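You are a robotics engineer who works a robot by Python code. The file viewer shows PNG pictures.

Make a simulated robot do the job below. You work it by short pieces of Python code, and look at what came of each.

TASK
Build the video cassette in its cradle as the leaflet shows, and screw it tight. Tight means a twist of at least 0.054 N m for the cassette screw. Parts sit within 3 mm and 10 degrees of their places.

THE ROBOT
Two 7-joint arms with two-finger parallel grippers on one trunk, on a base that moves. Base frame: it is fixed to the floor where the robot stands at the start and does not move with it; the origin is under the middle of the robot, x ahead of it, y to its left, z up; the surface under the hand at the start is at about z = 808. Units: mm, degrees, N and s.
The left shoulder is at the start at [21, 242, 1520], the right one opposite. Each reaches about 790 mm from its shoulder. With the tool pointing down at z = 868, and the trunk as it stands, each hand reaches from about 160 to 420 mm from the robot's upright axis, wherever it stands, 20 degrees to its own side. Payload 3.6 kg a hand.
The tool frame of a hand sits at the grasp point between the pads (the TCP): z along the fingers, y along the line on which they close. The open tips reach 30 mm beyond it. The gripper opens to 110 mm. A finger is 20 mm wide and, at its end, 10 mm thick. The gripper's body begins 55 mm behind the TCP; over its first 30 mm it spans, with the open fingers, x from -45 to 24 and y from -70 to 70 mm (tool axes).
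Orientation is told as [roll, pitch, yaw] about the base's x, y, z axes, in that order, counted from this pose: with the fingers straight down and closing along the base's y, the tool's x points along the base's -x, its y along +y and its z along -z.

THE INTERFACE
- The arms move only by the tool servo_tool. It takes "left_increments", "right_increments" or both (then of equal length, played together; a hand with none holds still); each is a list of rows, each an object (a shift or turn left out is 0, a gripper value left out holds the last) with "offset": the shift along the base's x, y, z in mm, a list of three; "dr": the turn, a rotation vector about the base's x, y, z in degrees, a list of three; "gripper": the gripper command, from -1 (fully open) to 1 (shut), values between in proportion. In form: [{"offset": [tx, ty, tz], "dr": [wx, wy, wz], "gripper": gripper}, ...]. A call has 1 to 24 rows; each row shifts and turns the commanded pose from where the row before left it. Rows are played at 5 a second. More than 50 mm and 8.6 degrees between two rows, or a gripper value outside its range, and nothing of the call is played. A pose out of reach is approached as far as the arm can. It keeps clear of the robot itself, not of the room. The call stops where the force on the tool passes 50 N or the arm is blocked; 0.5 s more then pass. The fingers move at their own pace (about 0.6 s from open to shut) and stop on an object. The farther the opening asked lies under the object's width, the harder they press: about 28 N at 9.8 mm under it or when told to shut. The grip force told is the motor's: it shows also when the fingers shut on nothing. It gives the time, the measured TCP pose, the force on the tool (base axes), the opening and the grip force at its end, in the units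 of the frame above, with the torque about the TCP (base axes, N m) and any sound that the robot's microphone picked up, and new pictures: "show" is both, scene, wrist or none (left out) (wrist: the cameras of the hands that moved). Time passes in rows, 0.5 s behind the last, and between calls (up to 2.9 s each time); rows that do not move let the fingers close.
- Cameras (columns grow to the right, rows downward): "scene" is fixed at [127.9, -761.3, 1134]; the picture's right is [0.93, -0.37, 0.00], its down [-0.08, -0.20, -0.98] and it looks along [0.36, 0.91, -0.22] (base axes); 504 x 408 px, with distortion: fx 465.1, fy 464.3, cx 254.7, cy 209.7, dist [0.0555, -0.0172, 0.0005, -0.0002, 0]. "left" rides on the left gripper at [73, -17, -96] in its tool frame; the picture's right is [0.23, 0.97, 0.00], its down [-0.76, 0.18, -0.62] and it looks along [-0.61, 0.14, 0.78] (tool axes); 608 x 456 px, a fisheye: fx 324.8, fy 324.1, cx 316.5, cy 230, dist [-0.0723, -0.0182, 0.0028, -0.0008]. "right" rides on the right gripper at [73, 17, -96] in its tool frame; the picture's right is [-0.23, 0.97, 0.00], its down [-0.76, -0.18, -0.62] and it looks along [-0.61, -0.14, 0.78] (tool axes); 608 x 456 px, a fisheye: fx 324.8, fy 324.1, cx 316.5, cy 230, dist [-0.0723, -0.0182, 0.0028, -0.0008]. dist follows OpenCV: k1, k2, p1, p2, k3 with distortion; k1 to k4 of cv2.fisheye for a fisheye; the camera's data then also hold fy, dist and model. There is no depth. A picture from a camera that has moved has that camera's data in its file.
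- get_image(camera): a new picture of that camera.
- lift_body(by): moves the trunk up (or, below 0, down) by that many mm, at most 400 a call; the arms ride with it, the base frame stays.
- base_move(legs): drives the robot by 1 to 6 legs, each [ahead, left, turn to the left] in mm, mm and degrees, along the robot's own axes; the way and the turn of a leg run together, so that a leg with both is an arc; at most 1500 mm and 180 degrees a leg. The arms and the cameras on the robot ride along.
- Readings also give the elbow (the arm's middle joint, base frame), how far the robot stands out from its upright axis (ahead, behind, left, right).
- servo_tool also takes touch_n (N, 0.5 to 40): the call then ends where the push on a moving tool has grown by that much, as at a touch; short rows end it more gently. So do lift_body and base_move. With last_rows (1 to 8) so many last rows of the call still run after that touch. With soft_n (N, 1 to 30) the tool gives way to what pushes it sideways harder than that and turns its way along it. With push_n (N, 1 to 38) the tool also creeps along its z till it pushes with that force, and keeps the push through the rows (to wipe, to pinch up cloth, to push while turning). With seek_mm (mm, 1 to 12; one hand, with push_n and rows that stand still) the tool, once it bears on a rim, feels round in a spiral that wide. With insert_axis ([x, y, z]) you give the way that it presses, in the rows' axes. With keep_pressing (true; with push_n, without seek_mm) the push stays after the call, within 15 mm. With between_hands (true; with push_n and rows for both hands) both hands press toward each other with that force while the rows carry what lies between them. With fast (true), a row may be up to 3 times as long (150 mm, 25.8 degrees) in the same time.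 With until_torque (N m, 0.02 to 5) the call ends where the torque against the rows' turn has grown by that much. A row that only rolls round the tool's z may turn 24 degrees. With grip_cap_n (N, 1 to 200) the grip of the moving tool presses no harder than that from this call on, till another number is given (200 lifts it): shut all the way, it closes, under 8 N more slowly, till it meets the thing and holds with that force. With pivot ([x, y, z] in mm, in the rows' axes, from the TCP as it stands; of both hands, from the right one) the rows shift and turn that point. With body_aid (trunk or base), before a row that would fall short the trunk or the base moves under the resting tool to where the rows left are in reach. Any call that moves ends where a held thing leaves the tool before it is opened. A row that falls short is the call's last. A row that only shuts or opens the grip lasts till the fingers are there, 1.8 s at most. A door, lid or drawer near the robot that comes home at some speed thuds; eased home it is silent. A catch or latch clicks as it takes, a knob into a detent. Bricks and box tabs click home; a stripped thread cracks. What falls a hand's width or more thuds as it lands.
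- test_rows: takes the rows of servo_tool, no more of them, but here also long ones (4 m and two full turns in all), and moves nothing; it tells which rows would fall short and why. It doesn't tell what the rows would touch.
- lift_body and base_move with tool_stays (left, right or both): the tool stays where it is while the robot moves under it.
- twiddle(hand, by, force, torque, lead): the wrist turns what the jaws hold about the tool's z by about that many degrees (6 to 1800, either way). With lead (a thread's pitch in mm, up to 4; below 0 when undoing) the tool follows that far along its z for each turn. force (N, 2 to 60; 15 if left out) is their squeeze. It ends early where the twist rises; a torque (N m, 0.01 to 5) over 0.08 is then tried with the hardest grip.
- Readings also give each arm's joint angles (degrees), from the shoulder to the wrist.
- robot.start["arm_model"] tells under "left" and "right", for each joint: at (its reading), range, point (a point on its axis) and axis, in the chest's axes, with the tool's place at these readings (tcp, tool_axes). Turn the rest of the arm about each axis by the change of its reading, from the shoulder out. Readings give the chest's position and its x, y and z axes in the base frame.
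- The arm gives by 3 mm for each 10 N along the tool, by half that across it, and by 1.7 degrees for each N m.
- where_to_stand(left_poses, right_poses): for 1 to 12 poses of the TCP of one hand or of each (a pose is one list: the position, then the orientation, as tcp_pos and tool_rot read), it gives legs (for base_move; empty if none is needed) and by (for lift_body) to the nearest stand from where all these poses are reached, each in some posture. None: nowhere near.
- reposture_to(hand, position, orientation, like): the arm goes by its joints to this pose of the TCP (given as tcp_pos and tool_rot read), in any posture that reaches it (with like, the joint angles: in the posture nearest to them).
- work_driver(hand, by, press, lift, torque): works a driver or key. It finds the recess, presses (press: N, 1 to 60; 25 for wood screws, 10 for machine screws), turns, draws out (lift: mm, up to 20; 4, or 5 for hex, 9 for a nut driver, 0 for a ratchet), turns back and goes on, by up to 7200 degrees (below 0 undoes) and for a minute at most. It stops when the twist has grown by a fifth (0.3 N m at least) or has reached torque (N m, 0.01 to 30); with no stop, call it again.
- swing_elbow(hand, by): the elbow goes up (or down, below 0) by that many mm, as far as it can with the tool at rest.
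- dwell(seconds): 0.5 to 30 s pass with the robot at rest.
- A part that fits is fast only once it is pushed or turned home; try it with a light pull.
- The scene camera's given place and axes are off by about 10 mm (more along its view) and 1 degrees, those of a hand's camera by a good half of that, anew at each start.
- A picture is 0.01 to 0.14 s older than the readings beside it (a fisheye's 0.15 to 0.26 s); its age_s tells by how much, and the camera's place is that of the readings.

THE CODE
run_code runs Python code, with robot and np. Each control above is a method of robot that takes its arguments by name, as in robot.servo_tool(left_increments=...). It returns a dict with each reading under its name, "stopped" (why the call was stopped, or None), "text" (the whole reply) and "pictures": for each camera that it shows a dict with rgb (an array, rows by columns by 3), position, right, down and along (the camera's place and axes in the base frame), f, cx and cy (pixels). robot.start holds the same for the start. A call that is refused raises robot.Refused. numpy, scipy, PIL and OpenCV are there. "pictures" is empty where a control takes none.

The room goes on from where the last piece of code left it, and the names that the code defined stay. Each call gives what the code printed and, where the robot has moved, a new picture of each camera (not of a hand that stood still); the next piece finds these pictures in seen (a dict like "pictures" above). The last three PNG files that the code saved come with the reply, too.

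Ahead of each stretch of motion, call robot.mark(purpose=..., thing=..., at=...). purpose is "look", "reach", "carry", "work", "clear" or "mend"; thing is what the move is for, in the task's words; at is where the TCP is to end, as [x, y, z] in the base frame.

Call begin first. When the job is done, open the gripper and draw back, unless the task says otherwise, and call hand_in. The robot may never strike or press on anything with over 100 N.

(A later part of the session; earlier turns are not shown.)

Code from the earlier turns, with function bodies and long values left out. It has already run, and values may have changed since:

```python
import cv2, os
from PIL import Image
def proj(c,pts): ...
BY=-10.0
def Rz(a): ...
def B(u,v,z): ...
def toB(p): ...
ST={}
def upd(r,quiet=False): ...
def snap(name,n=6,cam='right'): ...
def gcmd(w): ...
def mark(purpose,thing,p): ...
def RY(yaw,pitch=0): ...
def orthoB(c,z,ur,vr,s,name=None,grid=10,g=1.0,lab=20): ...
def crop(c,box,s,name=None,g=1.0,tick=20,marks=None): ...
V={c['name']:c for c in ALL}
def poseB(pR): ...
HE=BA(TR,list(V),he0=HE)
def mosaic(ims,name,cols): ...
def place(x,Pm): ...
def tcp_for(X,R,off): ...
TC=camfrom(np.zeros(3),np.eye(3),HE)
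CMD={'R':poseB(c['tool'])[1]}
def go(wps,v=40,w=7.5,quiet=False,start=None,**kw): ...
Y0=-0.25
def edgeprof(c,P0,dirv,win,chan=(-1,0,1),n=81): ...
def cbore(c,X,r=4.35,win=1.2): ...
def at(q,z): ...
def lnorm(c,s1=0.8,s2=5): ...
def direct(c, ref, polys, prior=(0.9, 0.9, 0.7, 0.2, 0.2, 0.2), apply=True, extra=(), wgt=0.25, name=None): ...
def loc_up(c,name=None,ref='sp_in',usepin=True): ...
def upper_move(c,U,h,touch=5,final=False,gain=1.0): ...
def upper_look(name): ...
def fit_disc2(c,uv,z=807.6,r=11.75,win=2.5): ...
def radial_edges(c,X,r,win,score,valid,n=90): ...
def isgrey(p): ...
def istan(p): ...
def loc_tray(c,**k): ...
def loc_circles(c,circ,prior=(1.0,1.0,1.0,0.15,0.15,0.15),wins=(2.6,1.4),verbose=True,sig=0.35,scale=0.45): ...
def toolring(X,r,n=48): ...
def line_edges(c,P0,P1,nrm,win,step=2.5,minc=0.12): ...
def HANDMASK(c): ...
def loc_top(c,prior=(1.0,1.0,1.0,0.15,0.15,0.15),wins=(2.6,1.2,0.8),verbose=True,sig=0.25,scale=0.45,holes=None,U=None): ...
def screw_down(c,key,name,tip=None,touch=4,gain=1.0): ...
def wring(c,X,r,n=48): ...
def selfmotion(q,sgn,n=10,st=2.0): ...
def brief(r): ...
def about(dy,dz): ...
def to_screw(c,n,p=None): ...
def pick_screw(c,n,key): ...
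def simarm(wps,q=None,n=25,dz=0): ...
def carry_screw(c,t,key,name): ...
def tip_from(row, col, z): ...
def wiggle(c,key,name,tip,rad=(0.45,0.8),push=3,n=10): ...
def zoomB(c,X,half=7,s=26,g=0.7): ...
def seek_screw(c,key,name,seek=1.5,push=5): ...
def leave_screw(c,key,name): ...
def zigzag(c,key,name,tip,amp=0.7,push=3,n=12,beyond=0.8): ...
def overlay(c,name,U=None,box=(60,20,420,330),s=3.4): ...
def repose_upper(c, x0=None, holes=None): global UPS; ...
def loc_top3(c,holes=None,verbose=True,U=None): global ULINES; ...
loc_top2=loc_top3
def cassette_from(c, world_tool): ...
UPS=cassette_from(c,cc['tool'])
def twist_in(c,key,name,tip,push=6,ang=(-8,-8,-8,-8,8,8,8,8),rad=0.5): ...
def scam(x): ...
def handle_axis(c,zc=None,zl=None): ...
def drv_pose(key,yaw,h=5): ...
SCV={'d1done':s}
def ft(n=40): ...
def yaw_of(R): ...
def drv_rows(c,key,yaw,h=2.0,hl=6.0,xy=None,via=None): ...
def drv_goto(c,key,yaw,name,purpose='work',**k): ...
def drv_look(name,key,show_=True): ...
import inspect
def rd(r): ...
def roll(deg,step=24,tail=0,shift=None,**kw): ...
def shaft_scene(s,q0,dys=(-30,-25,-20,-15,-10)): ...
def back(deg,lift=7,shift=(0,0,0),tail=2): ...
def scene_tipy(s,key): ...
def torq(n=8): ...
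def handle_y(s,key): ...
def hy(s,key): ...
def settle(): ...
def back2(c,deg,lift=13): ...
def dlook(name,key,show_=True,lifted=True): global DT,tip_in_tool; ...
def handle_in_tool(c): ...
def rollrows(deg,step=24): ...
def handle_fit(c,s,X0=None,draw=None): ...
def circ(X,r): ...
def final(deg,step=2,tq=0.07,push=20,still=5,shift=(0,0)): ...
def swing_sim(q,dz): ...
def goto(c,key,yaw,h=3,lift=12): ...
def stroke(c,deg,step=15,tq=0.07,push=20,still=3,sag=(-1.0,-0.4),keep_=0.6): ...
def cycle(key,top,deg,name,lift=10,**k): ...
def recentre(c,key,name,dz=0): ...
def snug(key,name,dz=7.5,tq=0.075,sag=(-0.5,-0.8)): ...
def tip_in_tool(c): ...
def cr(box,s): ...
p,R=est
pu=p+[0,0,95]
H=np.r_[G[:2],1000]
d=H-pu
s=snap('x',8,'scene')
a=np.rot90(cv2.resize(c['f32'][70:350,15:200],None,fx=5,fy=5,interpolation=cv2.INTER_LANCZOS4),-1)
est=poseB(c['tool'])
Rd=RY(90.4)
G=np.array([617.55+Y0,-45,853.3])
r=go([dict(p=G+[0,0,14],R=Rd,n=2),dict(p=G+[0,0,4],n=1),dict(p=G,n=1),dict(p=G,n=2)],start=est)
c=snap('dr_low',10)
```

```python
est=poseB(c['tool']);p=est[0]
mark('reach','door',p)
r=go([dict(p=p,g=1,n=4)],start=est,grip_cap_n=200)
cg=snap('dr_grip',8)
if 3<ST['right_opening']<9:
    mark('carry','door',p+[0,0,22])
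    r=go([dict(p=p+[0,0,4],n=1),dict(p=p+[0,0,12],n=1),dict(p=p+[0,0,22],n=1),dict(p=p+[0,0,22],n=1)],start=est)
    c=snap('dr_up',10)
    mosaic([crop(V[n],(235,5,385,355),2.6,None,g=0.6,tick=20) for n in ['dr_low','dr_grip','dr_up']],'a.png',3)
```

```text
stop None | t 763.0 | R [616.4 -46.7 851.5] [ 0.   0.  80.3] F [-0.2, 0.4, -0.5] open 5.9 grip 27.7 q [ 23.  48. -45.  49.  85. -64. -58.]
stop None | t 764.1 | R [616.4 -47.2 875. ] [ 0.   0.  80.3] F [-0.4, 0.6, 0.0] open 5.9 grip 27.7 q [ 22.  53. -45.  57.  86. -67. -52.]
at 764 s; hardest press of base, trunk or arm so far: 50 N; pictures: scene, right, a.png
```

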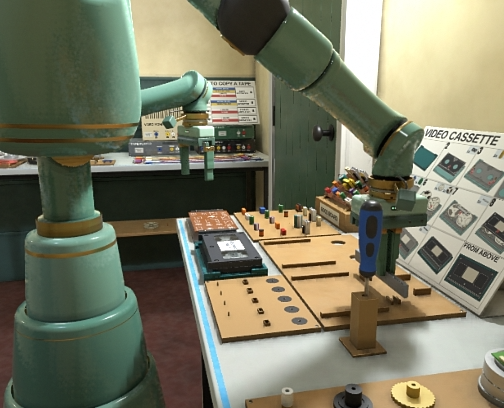

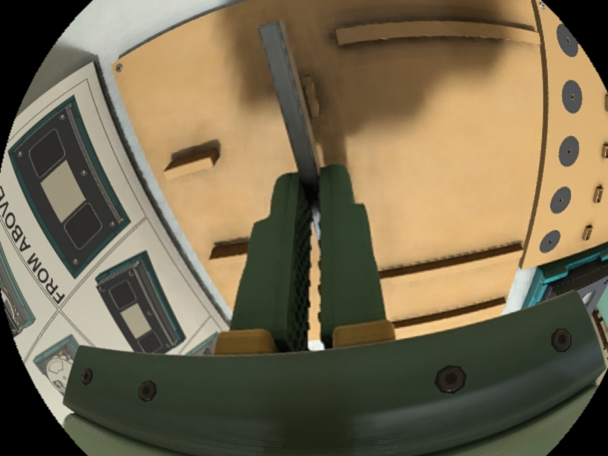

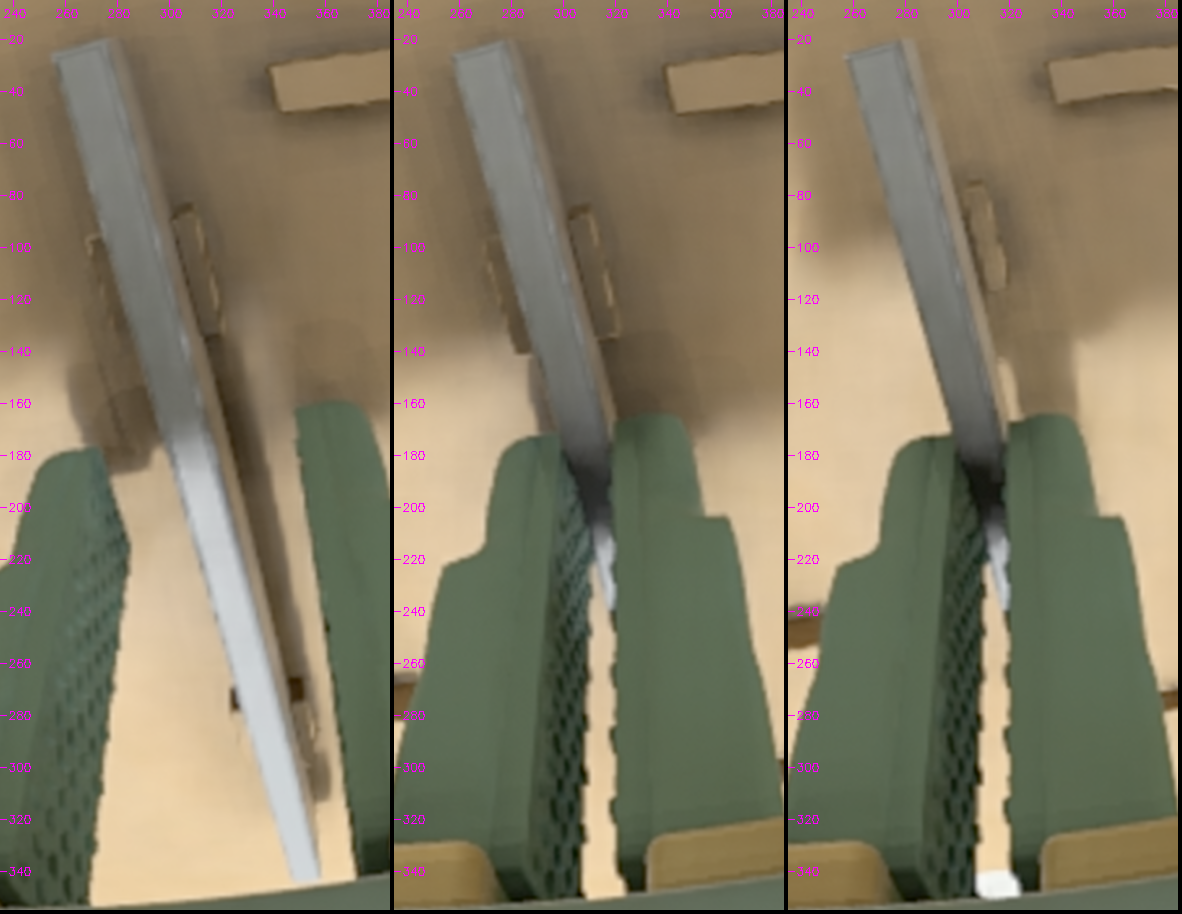

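```python
def orthoT(c,z,xr,yr,s,g=0.7):
    xs=xr[1]-np.arange(int((xr[1]-xr[0])*s))/s;ys=yr[0]+np.arange(int((yr[1]-yr[0])*s))/s
    X,Y=np.meshgrid(xs,ys);m=proj(TC,np.stack([X,Y,np.full_like(X,z)],-1)).astype(np.float32)
    im=cv2.remap(np.asarray(c['f32'],np.float32),m[...,0],m[...,1],cv2.INTER_CUBIC);raw=im.copy();im=np.clip(255*(np.maximum(im,0)/255)**g,0,255).astype(np.uint8).copy()
    for x in np.arange(np.ceil(xr[0]/5)*5,xr[1],5):
        u=int(round((xr[1]-x)*s));cv2.putText(im,'%g'%x,(u-8,12),0,0.38,(255,0,255),1)
        for y in np.arange(np.ceil(yr[0]/5)*5,yr[1],5):
            v=int(round((y-yr[0])*s));cv2.drawMarker(im,(u,v),(255,0,255),cv2.MARKER_CROSS,3,1);cv2.putText(im,'%g'%y,(2,v+4),0,0.38,(255,0,255),1)
    return im,raw,xs,ys
def door_in_tool(c,z=22.4):
    im,raw,xs,ys=orthoT(c,z,(8,74),(-8,8),20);L=np.log(np.maximum(raw,0)+8);ch=cv2.GaussianBlur(L[...,2]-L[...,0],(0,0),3)
    out=[]
    for x in (62,55,45,35,25,18):
        k=np.abs(xs-x)<2.5;pr=ch[:,k].mean(1);g=np.gradient(pr);lo=np.abs(ys+3.5)<2;hi=np.abs(ys-3.2)<2
        out.append((x,round(ys[lo][g[lo].argmax()],2),round(ys[hi][g[hi].argmin()],2)))
    k=np.abs(ys+0.2)<2;pr=ch[k].mean(0);g=np.gradient(pr);kk=np.abs(xs-68)<4;return out,round(xs[kk][g[kk].argmax()],2),im
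ims=[]
for n in ['dr_low','dr_grip','dr_up']:
    o,xe,im=door_in_tool(V[n]);print(n,o,xe);ims.append(im)
mosaic(ims,'a.png',1)
def orthoC(c,z,ar,br,s,g=0.6):
    bs=br[1]-np.arange(int((br[1]-br[0])*s))/s;as_=ar[1]-np.arange(int((ar[1]-ar[0])*s))/s
    Bb,A=np.meshgrid(bs,as_);P=np.stack([A,Bb,np.full_like(A,z-UPS[2])],-1)@Rz(UPS[5]).T+UPS[:3]
    m=proj(c,P@Rz(BY).T).astype(np.float32);im=cv2.remap(np.asarray(c['f32'],np.float32),m[...,0],m[...,1],cv2.INTER_CUBIC);raw=im.copy();im=np.clip(255*(np.maximum(im,0)/255)**g,0,255).astype(np.uint8).copy()
    for b in np.arange(np.ceil(br[0]/5)*5,br[1],5):
        u=int(round((br[1]-b)*s));cv2.putText(im,'%g'%b,(u-10,12),0,0.38,(255,0,255),1)
        for a in np.arange(np.ceil(ar[0]/5)*5,ar[1],5):
            v=int(round((ar[1]-a)*s));cv2.drawMarker(im,(u,v),(255,0,255),cv2.MARKER_CROSS,3,1);cv2.putText(im,'%g'%a,(2,v+4),0,0.38,(255,0,255),1)
    return im,raw,as_,bs
print([(n,np.round(toB(V[n]['position']))) for n in V if n.startswith('k') and n.endswith(('hov','done','in'))])
mosaic([orthoC(V[n],837.2,(-64,-40),br,14)[0] for n,br in [('d4ed',(76,100)),('d4eu',(76,100)),('d4ed',(-100,-76)),('d2f',(-100,-76)),('d3ju',(76,100)),('d4k2',(76,100)),('d2a',(-100,-76)),('d2f',(76,100))]],'b.png',4)
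```

```text
dr_low [(62, np.float64(-4.4), np.float64(2.65)), (55, np.float64(-4.35), np.float64(2.75)), (45, np.float64(-4.4), np.float64(2.75)), (35, np.float64(-4.3), np.float64(4.4)), (25, np.float64(-4.15), np.float64(3.0)), (18, np.float64(-4.25), np.float64(5.1))] 69.15
dr_grip [(62, np.float64(-3.9), np.float64(3.3)), (55, np.float64(-3.9), np.float64(3.25)), (45, np.float64(-3.85), np.float64(3.3)), (35, np.float64(-3.95), np.float64(3.25)), (25, np.float64(-3.25), np.float64(3.3)), (18, np.float64(-3.6), np.float64(3.15))] 68.75
dr_up [(62, np.float64(-3.7), np.float64(4.85)), (55, np.float64(-3.6), np.float64(4.95)), (45, np.float64(-3.7), np.float64(5.05)), (35, np.float64(-3.15), np.float64(5.1)), (25, np.float64(-3.0), np.float64(4.95)), (18, np.float64(-2.95), np.float64(3.05))] 68.6
[('k1hov', array([415., 210., 962.])), ('k1in', array([415., 211., 953.])), ('k1done', array([409., 329., 948.])), ('k2hov', array([338., 210., 960.])), ('k2in', array([338., 210., 952.])), ('k2done', array([339., 210., 959.])), ('k3hov', array([342., 125., 959.])), ('k3in', array([342., 125., 950.])), ('k3done', array([341., 124., 958.])), ('k4hov', array([342.,  41., 961.])), ('k4in', array([339.,  40., 953.])), ('k4done', array([339.,  40., 958.])), ('k5hov', array([419.,  41., 959.])), ('k5in', array([415.,  41., 950.])), ('k5done', array([415.,  42., 957.]))]
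at 764 s; hardest press of base, trunk or arm so far: 50 N; pictures: a.png, b.png
```

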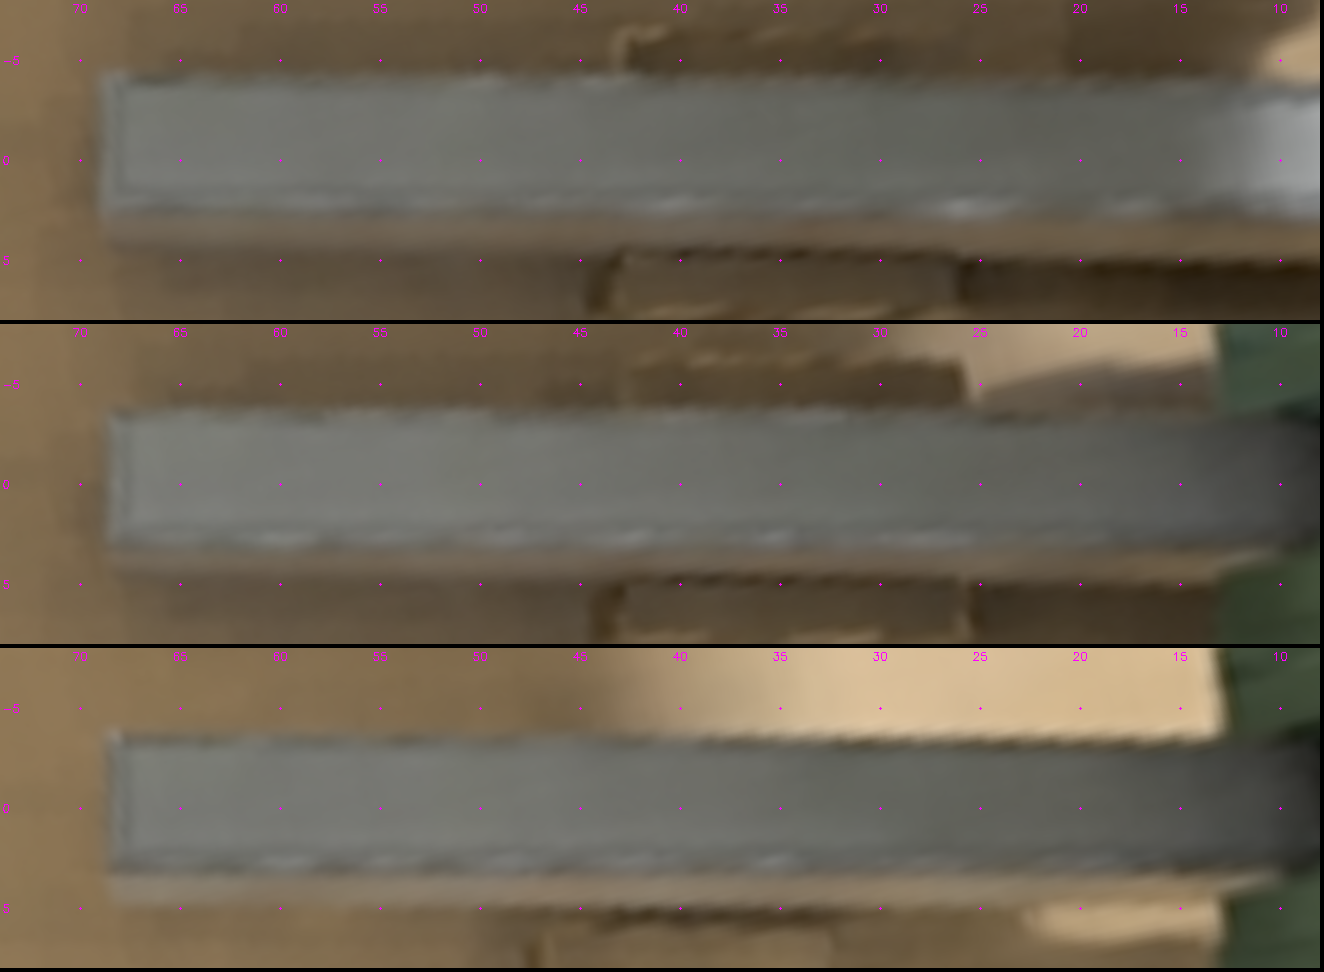

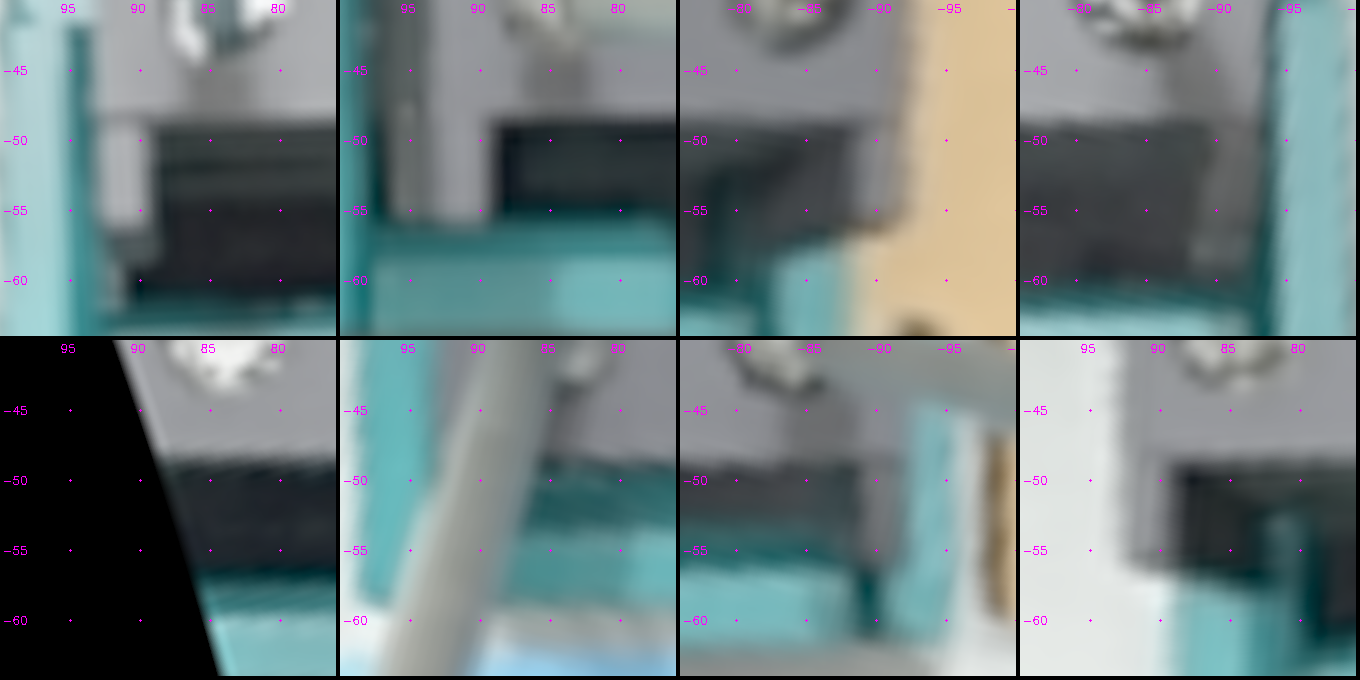

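```python
DC=np.array([-19.9,-0.2,22.4]);Rp=RY(90+UPS[5])
def door_tcp(a,ztop): return tcp_for(np.r_[place(UPS,np.array([a,0,0]))[:2],ztop],Rp,DC)
hv=door_tcp(-53.1,840.5+21.8);print(hv)
est=poseB(V['dr_up']['tool']);p=est[0];CMD['R']=est[1];d=hv-p
mark('carry','door',hv)
ss=[0.02,0.07,0.15,0.25,0.36,0.47,0.58,0.69,0.79,0.88,0.945,0.985,1.0]
zz=[879,884,888,891,892,892,892,892,892,891.5,890,887.5,hv[2]]
wps=[dict(p=np.r_[p[:2]+d[:2]*s,z],R=Rp,v=45) for s,z in zip(ss,zz)]+[dict(p=hv,n=2)]
r=go(wps,start=est)
c=snap('dr_hov',10);q=loc_top2(c,holes=[]);est=poseB(c['tool'])
o,xe,im=door_in_tool(c);print(o,xe)
overlay(c,'a.png',box=(100,0,420,240),s=3.8)
mosaic([orthoT(c,22.4,(8,78),(-12,12),18,g=0.55)[0],orthoC(c,837.2,(-64,-40),(-100,-30),18,g=0.55)[0]],'b.png',1)
```

```text
[340.423 165.561 884.7  ]
stop None | t 767.1 | R [340.6 163.1 883.9] [ 0.   0.  80.5] F [0.0, 0.1, 0.6] open 5.9 grip 27.7 q [  2.  46. -58. 114.  49. -88.  20.]
loc [ 0.53 -0.48  0.53 -0.04  0.02  0.32] 84 0 med 0.11
tool [340.94 162.96 884.15] [-0.09  0.07 90.9 ]
[(62, np.float64(-5.35), np.float64(4.5)), (55, np.float64(-3.2), np.float64(4.45)), (45, np.float64(-2.2), np.float64(4.35)), (35, np.float64(-5.1), np.float64(1.25)), (25, np.float64(-5.2), np.float64(1.25)), (18, np.float64(-5.45), np.float64(1.25))] 71.55
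at 767 s; hardest press of base, trunk or arm so far: 50 N; pictures: scene, right, a.png, b.png
```

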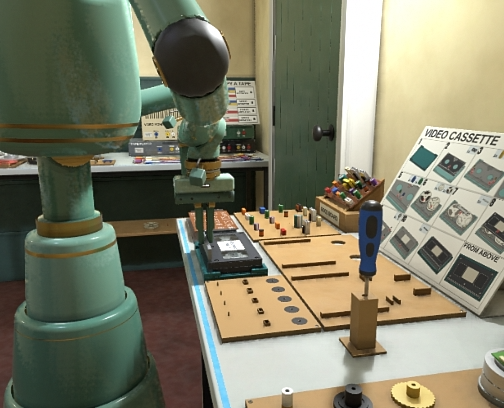

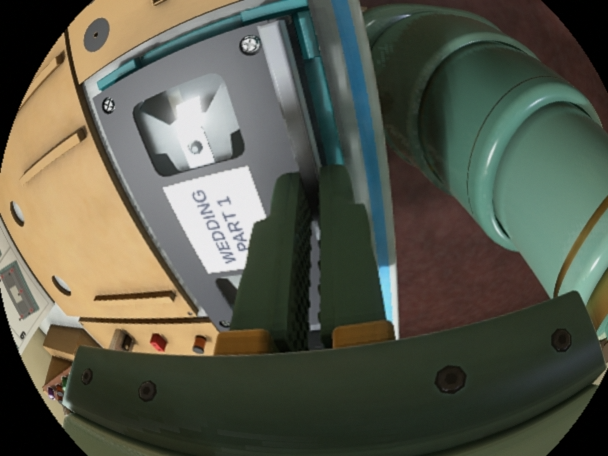

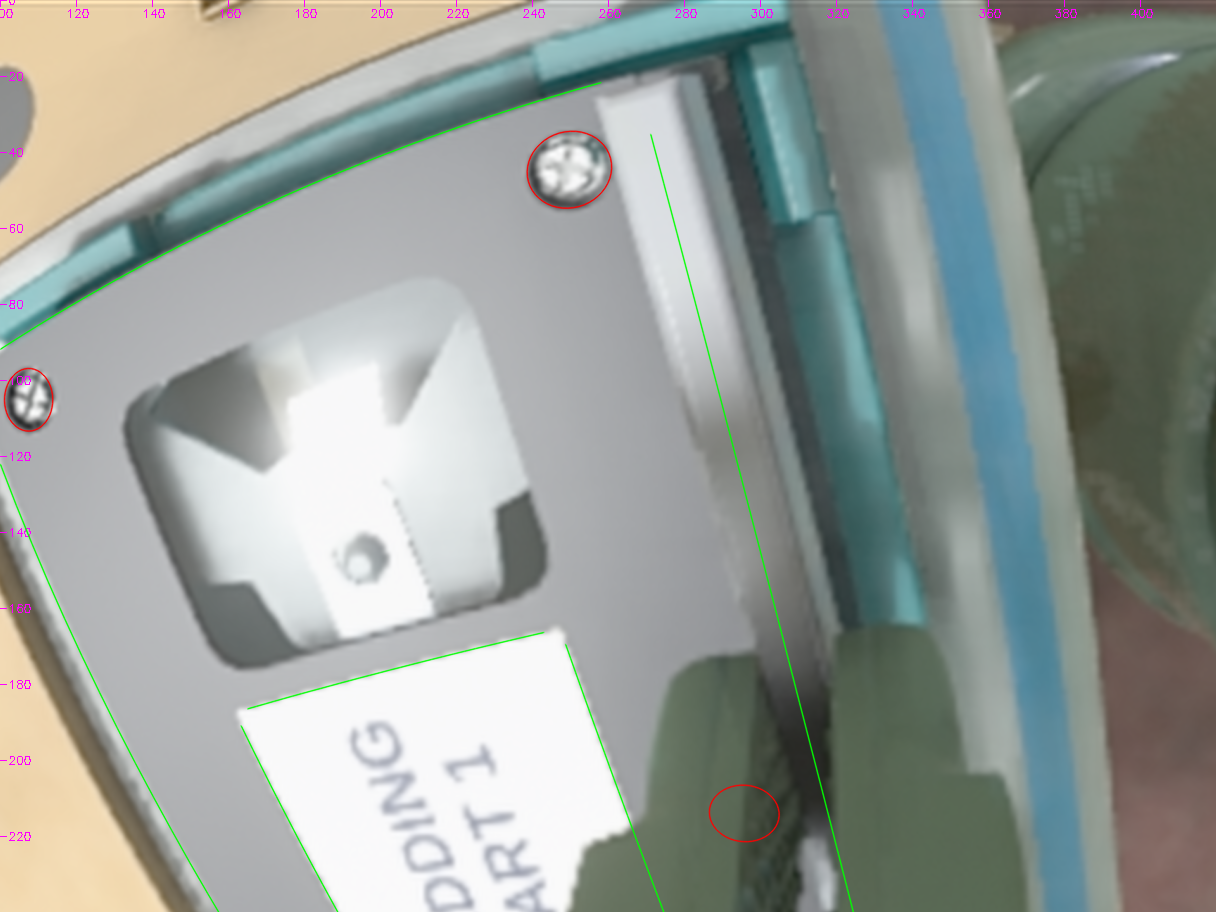

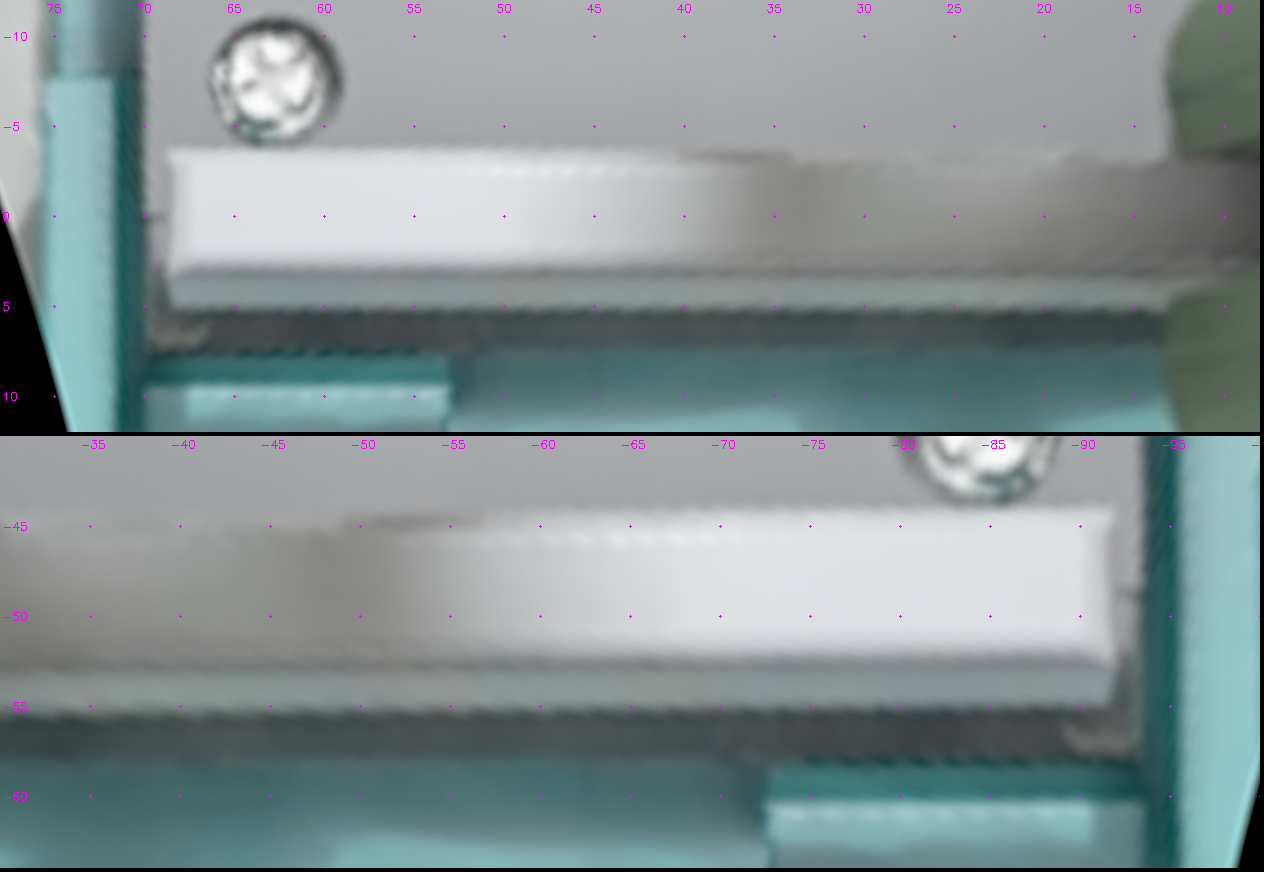

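```python
def toC(P): return Rz(-UPS[5])@(np.asarray(P)-np.array(UPS[:3]))
print('cam in tool',TC['position'],'cam in cassette',np.round(toC(toB(c['position'])),2))
def door_report(c,zt=22.4):
    est=poseB(c['tool'])
    for nm,X in [('R end back top',(68.6,-3.7,zt)),('R end back bottom',(68.6,-3.7,zt+21.8)),('L end back bottom',(-108.4,-3.7,zt+21.8))]:
        print(nm,np.round(toC(est[0]+est[1]@np.array(X)),2))
door_report(c)
est=poseB(c['tool']);P=est[0]+est[1]@np.array([68.6,-3.7,22.4]);print(proj(c,B(*P)),proj(TC,np.array([68.6,-3.7,22.4])))
print(np.round(est[1],4),np.round(est[0],2))
print(HE)
```

```text
cam in tool [ 66.091  15.517 -81.158] cam in cassette [-68.05 -88.59 128.16]
R end back top [-48.65 -91.11  24.64]
R end back bottom [-48.62 -91.14   2.84]
L end back bottom [-49.71  85.86   2.62]
[256.676  25.938] [256.676  25.938]
[[ 0.016 -1.     0.002]
 [-1.    -0.016 -0.001]
 [ 0.001 -0.002 -1.   ]] [340.94 162.96 884.15]
[-0.153 -4.732 17.313 -0.249  0.323 -0.979]
at 767 s; hardest press of base, trunk or arm so far: 50 N; pictures: none, as the robot has not moved
```

```python
def door_fix(c,a,dz,name,touch=None,v=3):
    est=poseB(c['tool']);CMD['R']=est[1];zt=(est[0]+est[1]@DC)[2];tgt=door_tcp(a,zt+dz)
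    mark('carry','door',tgt);r=go([dict(p=tgt,R=Rp,v=v,n=2),dict(p=tgt,n=2)],start=est,**({'touch_n':touch} if touch else {}))
    c=snap(name,10);q=loc_top2(c,holes=[]);door_report(c);return c
DC=np.array([-19.9,-0.15,22.4])
c=door_fix(c,-53.0,-1.0,'dr_h2')
mosaic([orthoT(c,22.4,(8,78),(-12,12),18,g=0.55)[0],orthoC(c,837.2,(-64,-40),(-100,-30),18,g=0.55)[0]],'b.png',1)
```

```text
stop None | t 768.0 | R [338.8 166.9 882.5] [-0.1  0.  80.1] F [-0.4, 0.4, -0.2] open 5.9 grip 28.3 q [  2.  45. -58. 113.  49. -88.  21.]
loc [ 1.   -2.09  0.37 -0.05  0.03  0.23] 93 0 med 0.11
tool [339.94 165.07 882.48] [-0.07  0.03 90.42]
R end back top [-50.21 -89.    22.93]
R end back bottom [-50.18 -89.02   1.13]
L end back bottom [-49.8   87.98   1.02]
at 768 s; hardest press of base, trunk or arm so far: 50 N; pictures: scene, right, b.png
```

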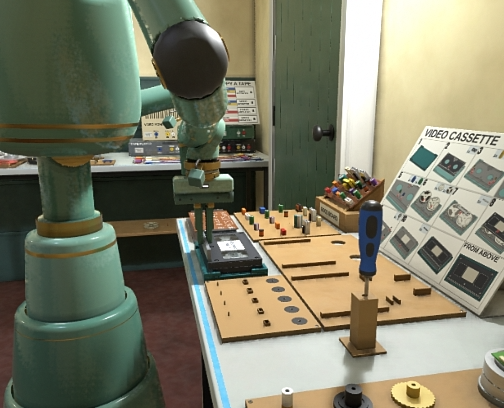

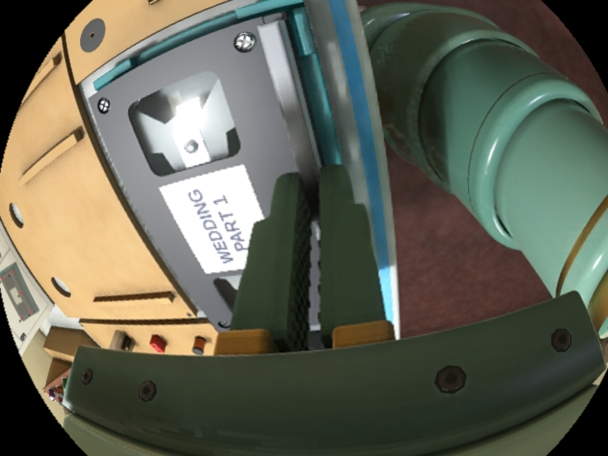

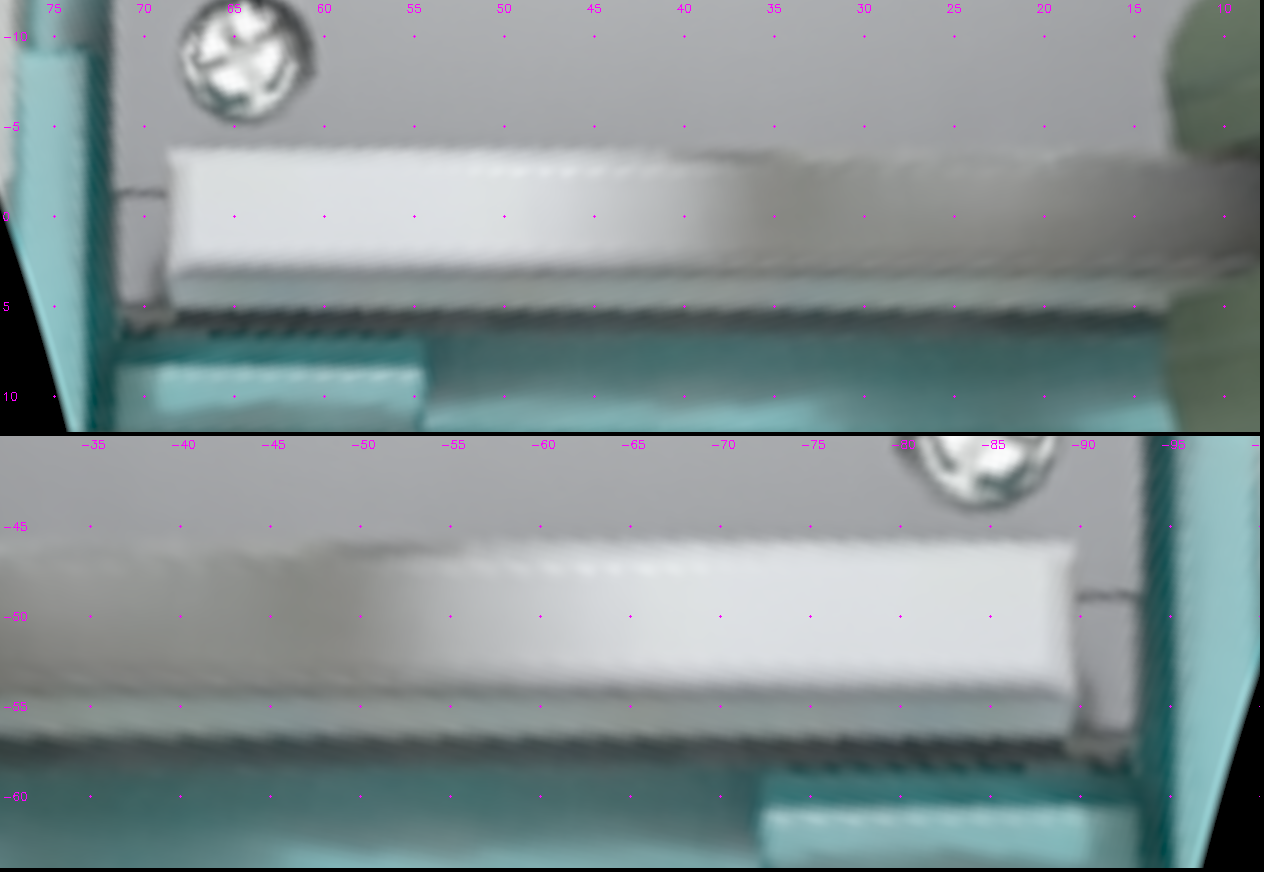

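```python
est=poseB(c['tool']);CMD['R']=est[1];t0=door_tcp(-53.0,860);t0[2]=est[0][2]
end=np.r_[t0[:2],868.6]
mark('carry','door',end)
r=go([dict(p=t0,R=Rp,n=2),dict(p=t0-[0,0,4],v=1.0),dict(p=end,v=2.6),dict(p=end,n=1)],start=est,touch_n=2.5);rd(r)
c=snap('dr_in',10);q=loc_top2(c,holes=[]);door_report(c)
mosaic([orthoT(c,22.4,(8,78),(-12,12),18,g=0.55)[0],orthoC(c,837.2,(-64,-40),(-100,-30),18,g=0.55)[0]],'b.png',1)
s=snap('x',12,'scene');crop(s,(185,205,240,290),11,'a.png',g=0.55,tick=10);
```

```text
stop None | t 770.6 | R [339.9 165.3 870.6] [-0.1  0.  80.1] F [0.4, -0.7, -0.4] open 5.9 grip 28.1 q [  2.  44. -59. 110.  48. -86.  19.]
t 770.6 stop None P [339.9 165.3 870.6] rot [-0.1, 0.0, 80.1] F [0.4, -0.7, -0.4] T [0.01, -0.03, -0.03] open 5.9 []
loc [ 0.67 -0.83  0.71 -0.1  -0.02  0.41] 153 0 med 0.13
tool [339.81 165.52 869.92] [-0.12  0.08 90.53]
R end back top [-50.2  -88.57  10.42]
R end back bottom [-50.15 -88.6  -11.38]
L end back bottom [-50.09  88.4  -11.62]
at 771 s; hardest press of base, trunk or arm so far: 50 N; pictures: scene, right, b.png, a.png
```

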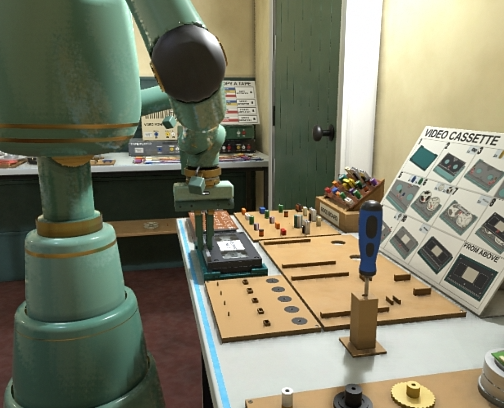

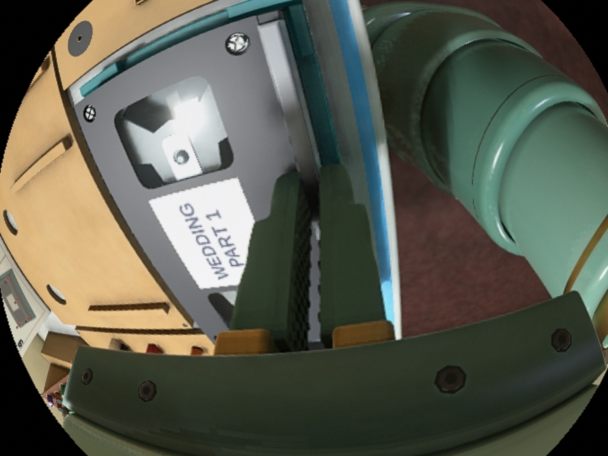

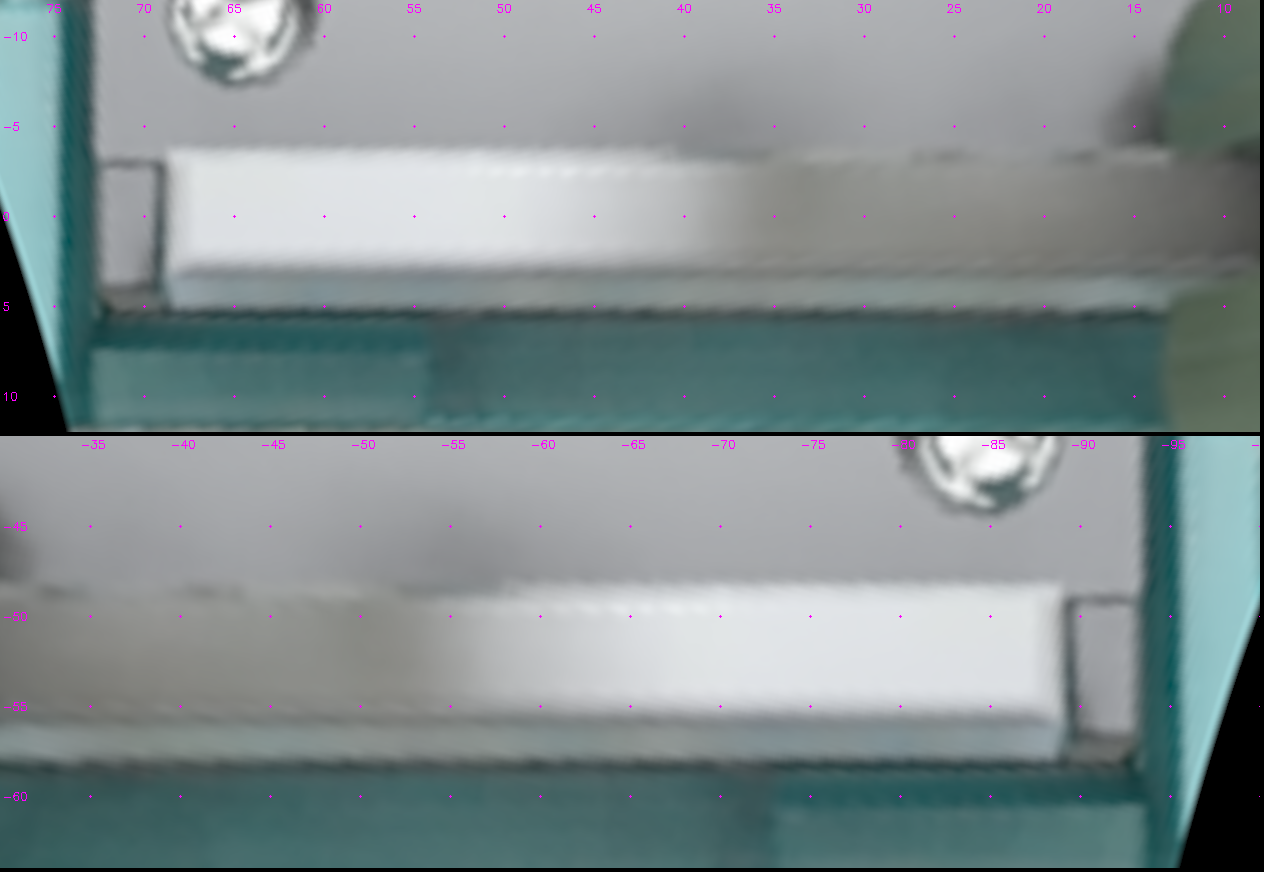

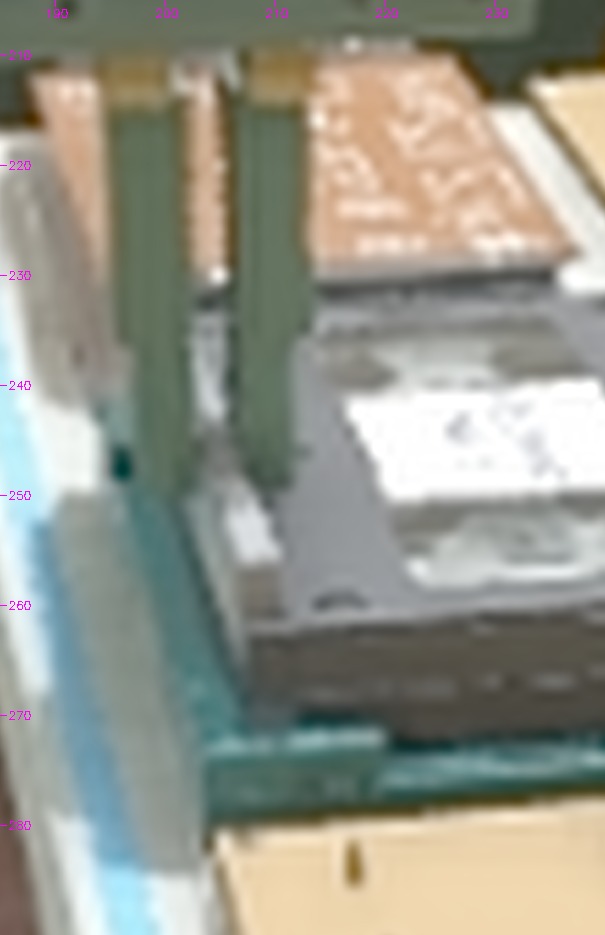

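```python
est=poseB(c['tool']);CMD['R']=est[1];t0=door_tcp(-52.55,860);t0[2]=867.6
mark('carry','door',t0)
r=go([dict(p=t0,R=Rp,n=3),dict(p=t0,n=2)],start=est,touch_n=3);rd(r)
c=snap('dr_in2',10);q=loc_top2(c,holes=[]);door_report(c)
mosaic([orthoT(c,22.4,(8,78),(-12,12),18,g=0.55)[0],orthoC(c,837.2,(-64,-40),(-100,-30),18,g=0.55)[0]],'b.png',1)
```

```text
stop None | t 771.8 | R [341.1 167.9 867.2] [-0.1  0.  80.1] F [-0.4, 0.2, -0.1] open 5.9 grip 27.9 q [  2.  44. -59. 110.  48. -85.  19.]
t 771.8 stop None P [341.1 167.9 867.2] rot [-0.1, 0.0, 80.1] F [-0.4, 0.2, -0.1] T [-0.02, 0.04, -0.05] open 5.9 []
loc [ 0.13 -1.94  0.99 -0.07  0.05  0.55] 142 0 med 0.12
tool [341.39 165.42 867.41] [-0.05  0.09 90.65]
R end back top [-48.49 -88.68   7.92]
R end back bottom [-48.47 -88.71 -13.88]
L end back bottom [-48.8   88.29 -14.16]
at 772 s; hardest press of base, trunk or arm so far: 50 N; pictures: scene, b.png
```

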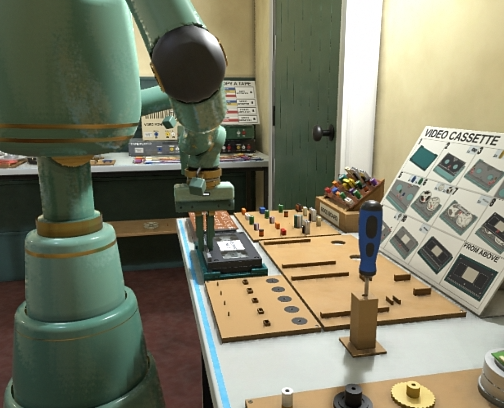

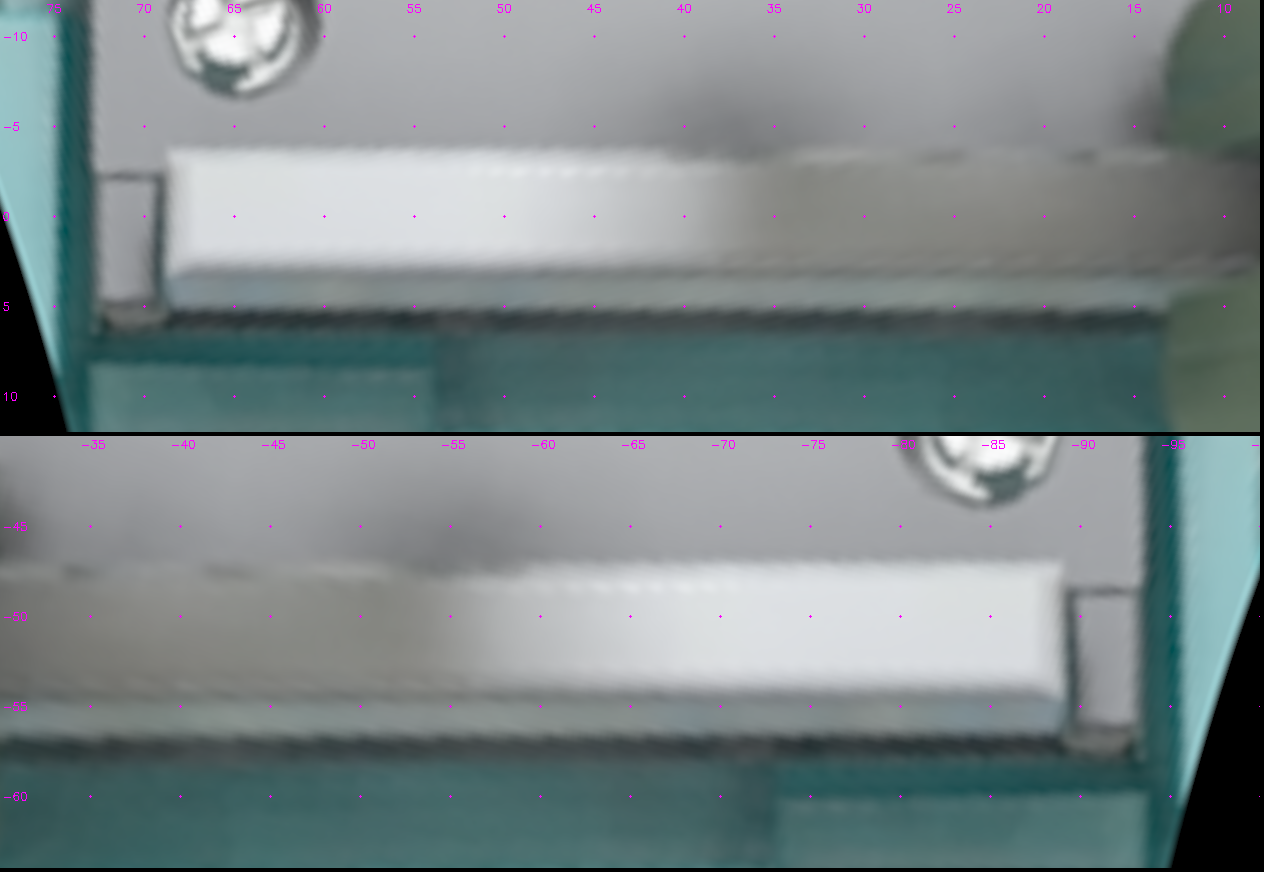

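```python
est=poseB(c['tool']);p=est[0];CMD['R']=est[1]
mark('clear','door',p+[0,0,4])
r=go([dict(p=p+[0,0,0.3],g=gcmd(11),n=4),dict(p=p+[0,0,4],n=1),dict(p=p+[0,0,4],n=2)],start=est);brief(r)
c=snap('dr_rel',10);q=loc_top2(c,holes=[])
mosaic([orthoC(c,837.2,(-64,-40),(-100,-30),18,g=0.55)[0],orthoC(c,835.6,(-64,-40),(-100,-30),18,g=0.55)[0]],'b.png',1)
s=snap('x',12,'scene');crop(s,(185,205,240,290),11,'a.png',g=0.55,tick=10);
```

```text
stop None | t 773.6 | R [339.6 168.4 870.5] [-0.1  0.  80.1] F [0.1, 0.6, 0.5] open 11.0 grip 0.0 q [  2.  44. -59. 110.  48. -86.  19.]
['time: 773.6', 'right_tcp_pos: [363.7, 106.9, 870.5]', 'right_tool_rot: [-0.1, 0.0, 80.1]', 'right_ft_force: [0.1, 0.6, 0.5]', 'right_mean force: [-0.16, -0.29, -0.27]', 'right_torque: [0.01, 0.02, -0.01]', 'right_opening: 11.0', 'right_finger_force: 0.0', 'right_joint angles: [2.0, 44.0, -58.9, 110.3, 47.9, -86.1, 19.2]', 'right_elbow: [280.7, -147.7, 1171.4]', "right joints allow a turn about the tool's z of: [200.0, -240.0]", 'hardest press of base, trunk or arm so far: 50 N', 'stops so far: 2']
loc [ 1.28 -2.33  0.48 -0.04  0.02  0.59] 182 0 med 0.1
tool [341.52 165.51 870.67] [-0.06  0.07 90.66]
at 774 s; hardest press of base, trunk or arm so far: 50 N; pictures: scene, right, b.png, a.png
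```

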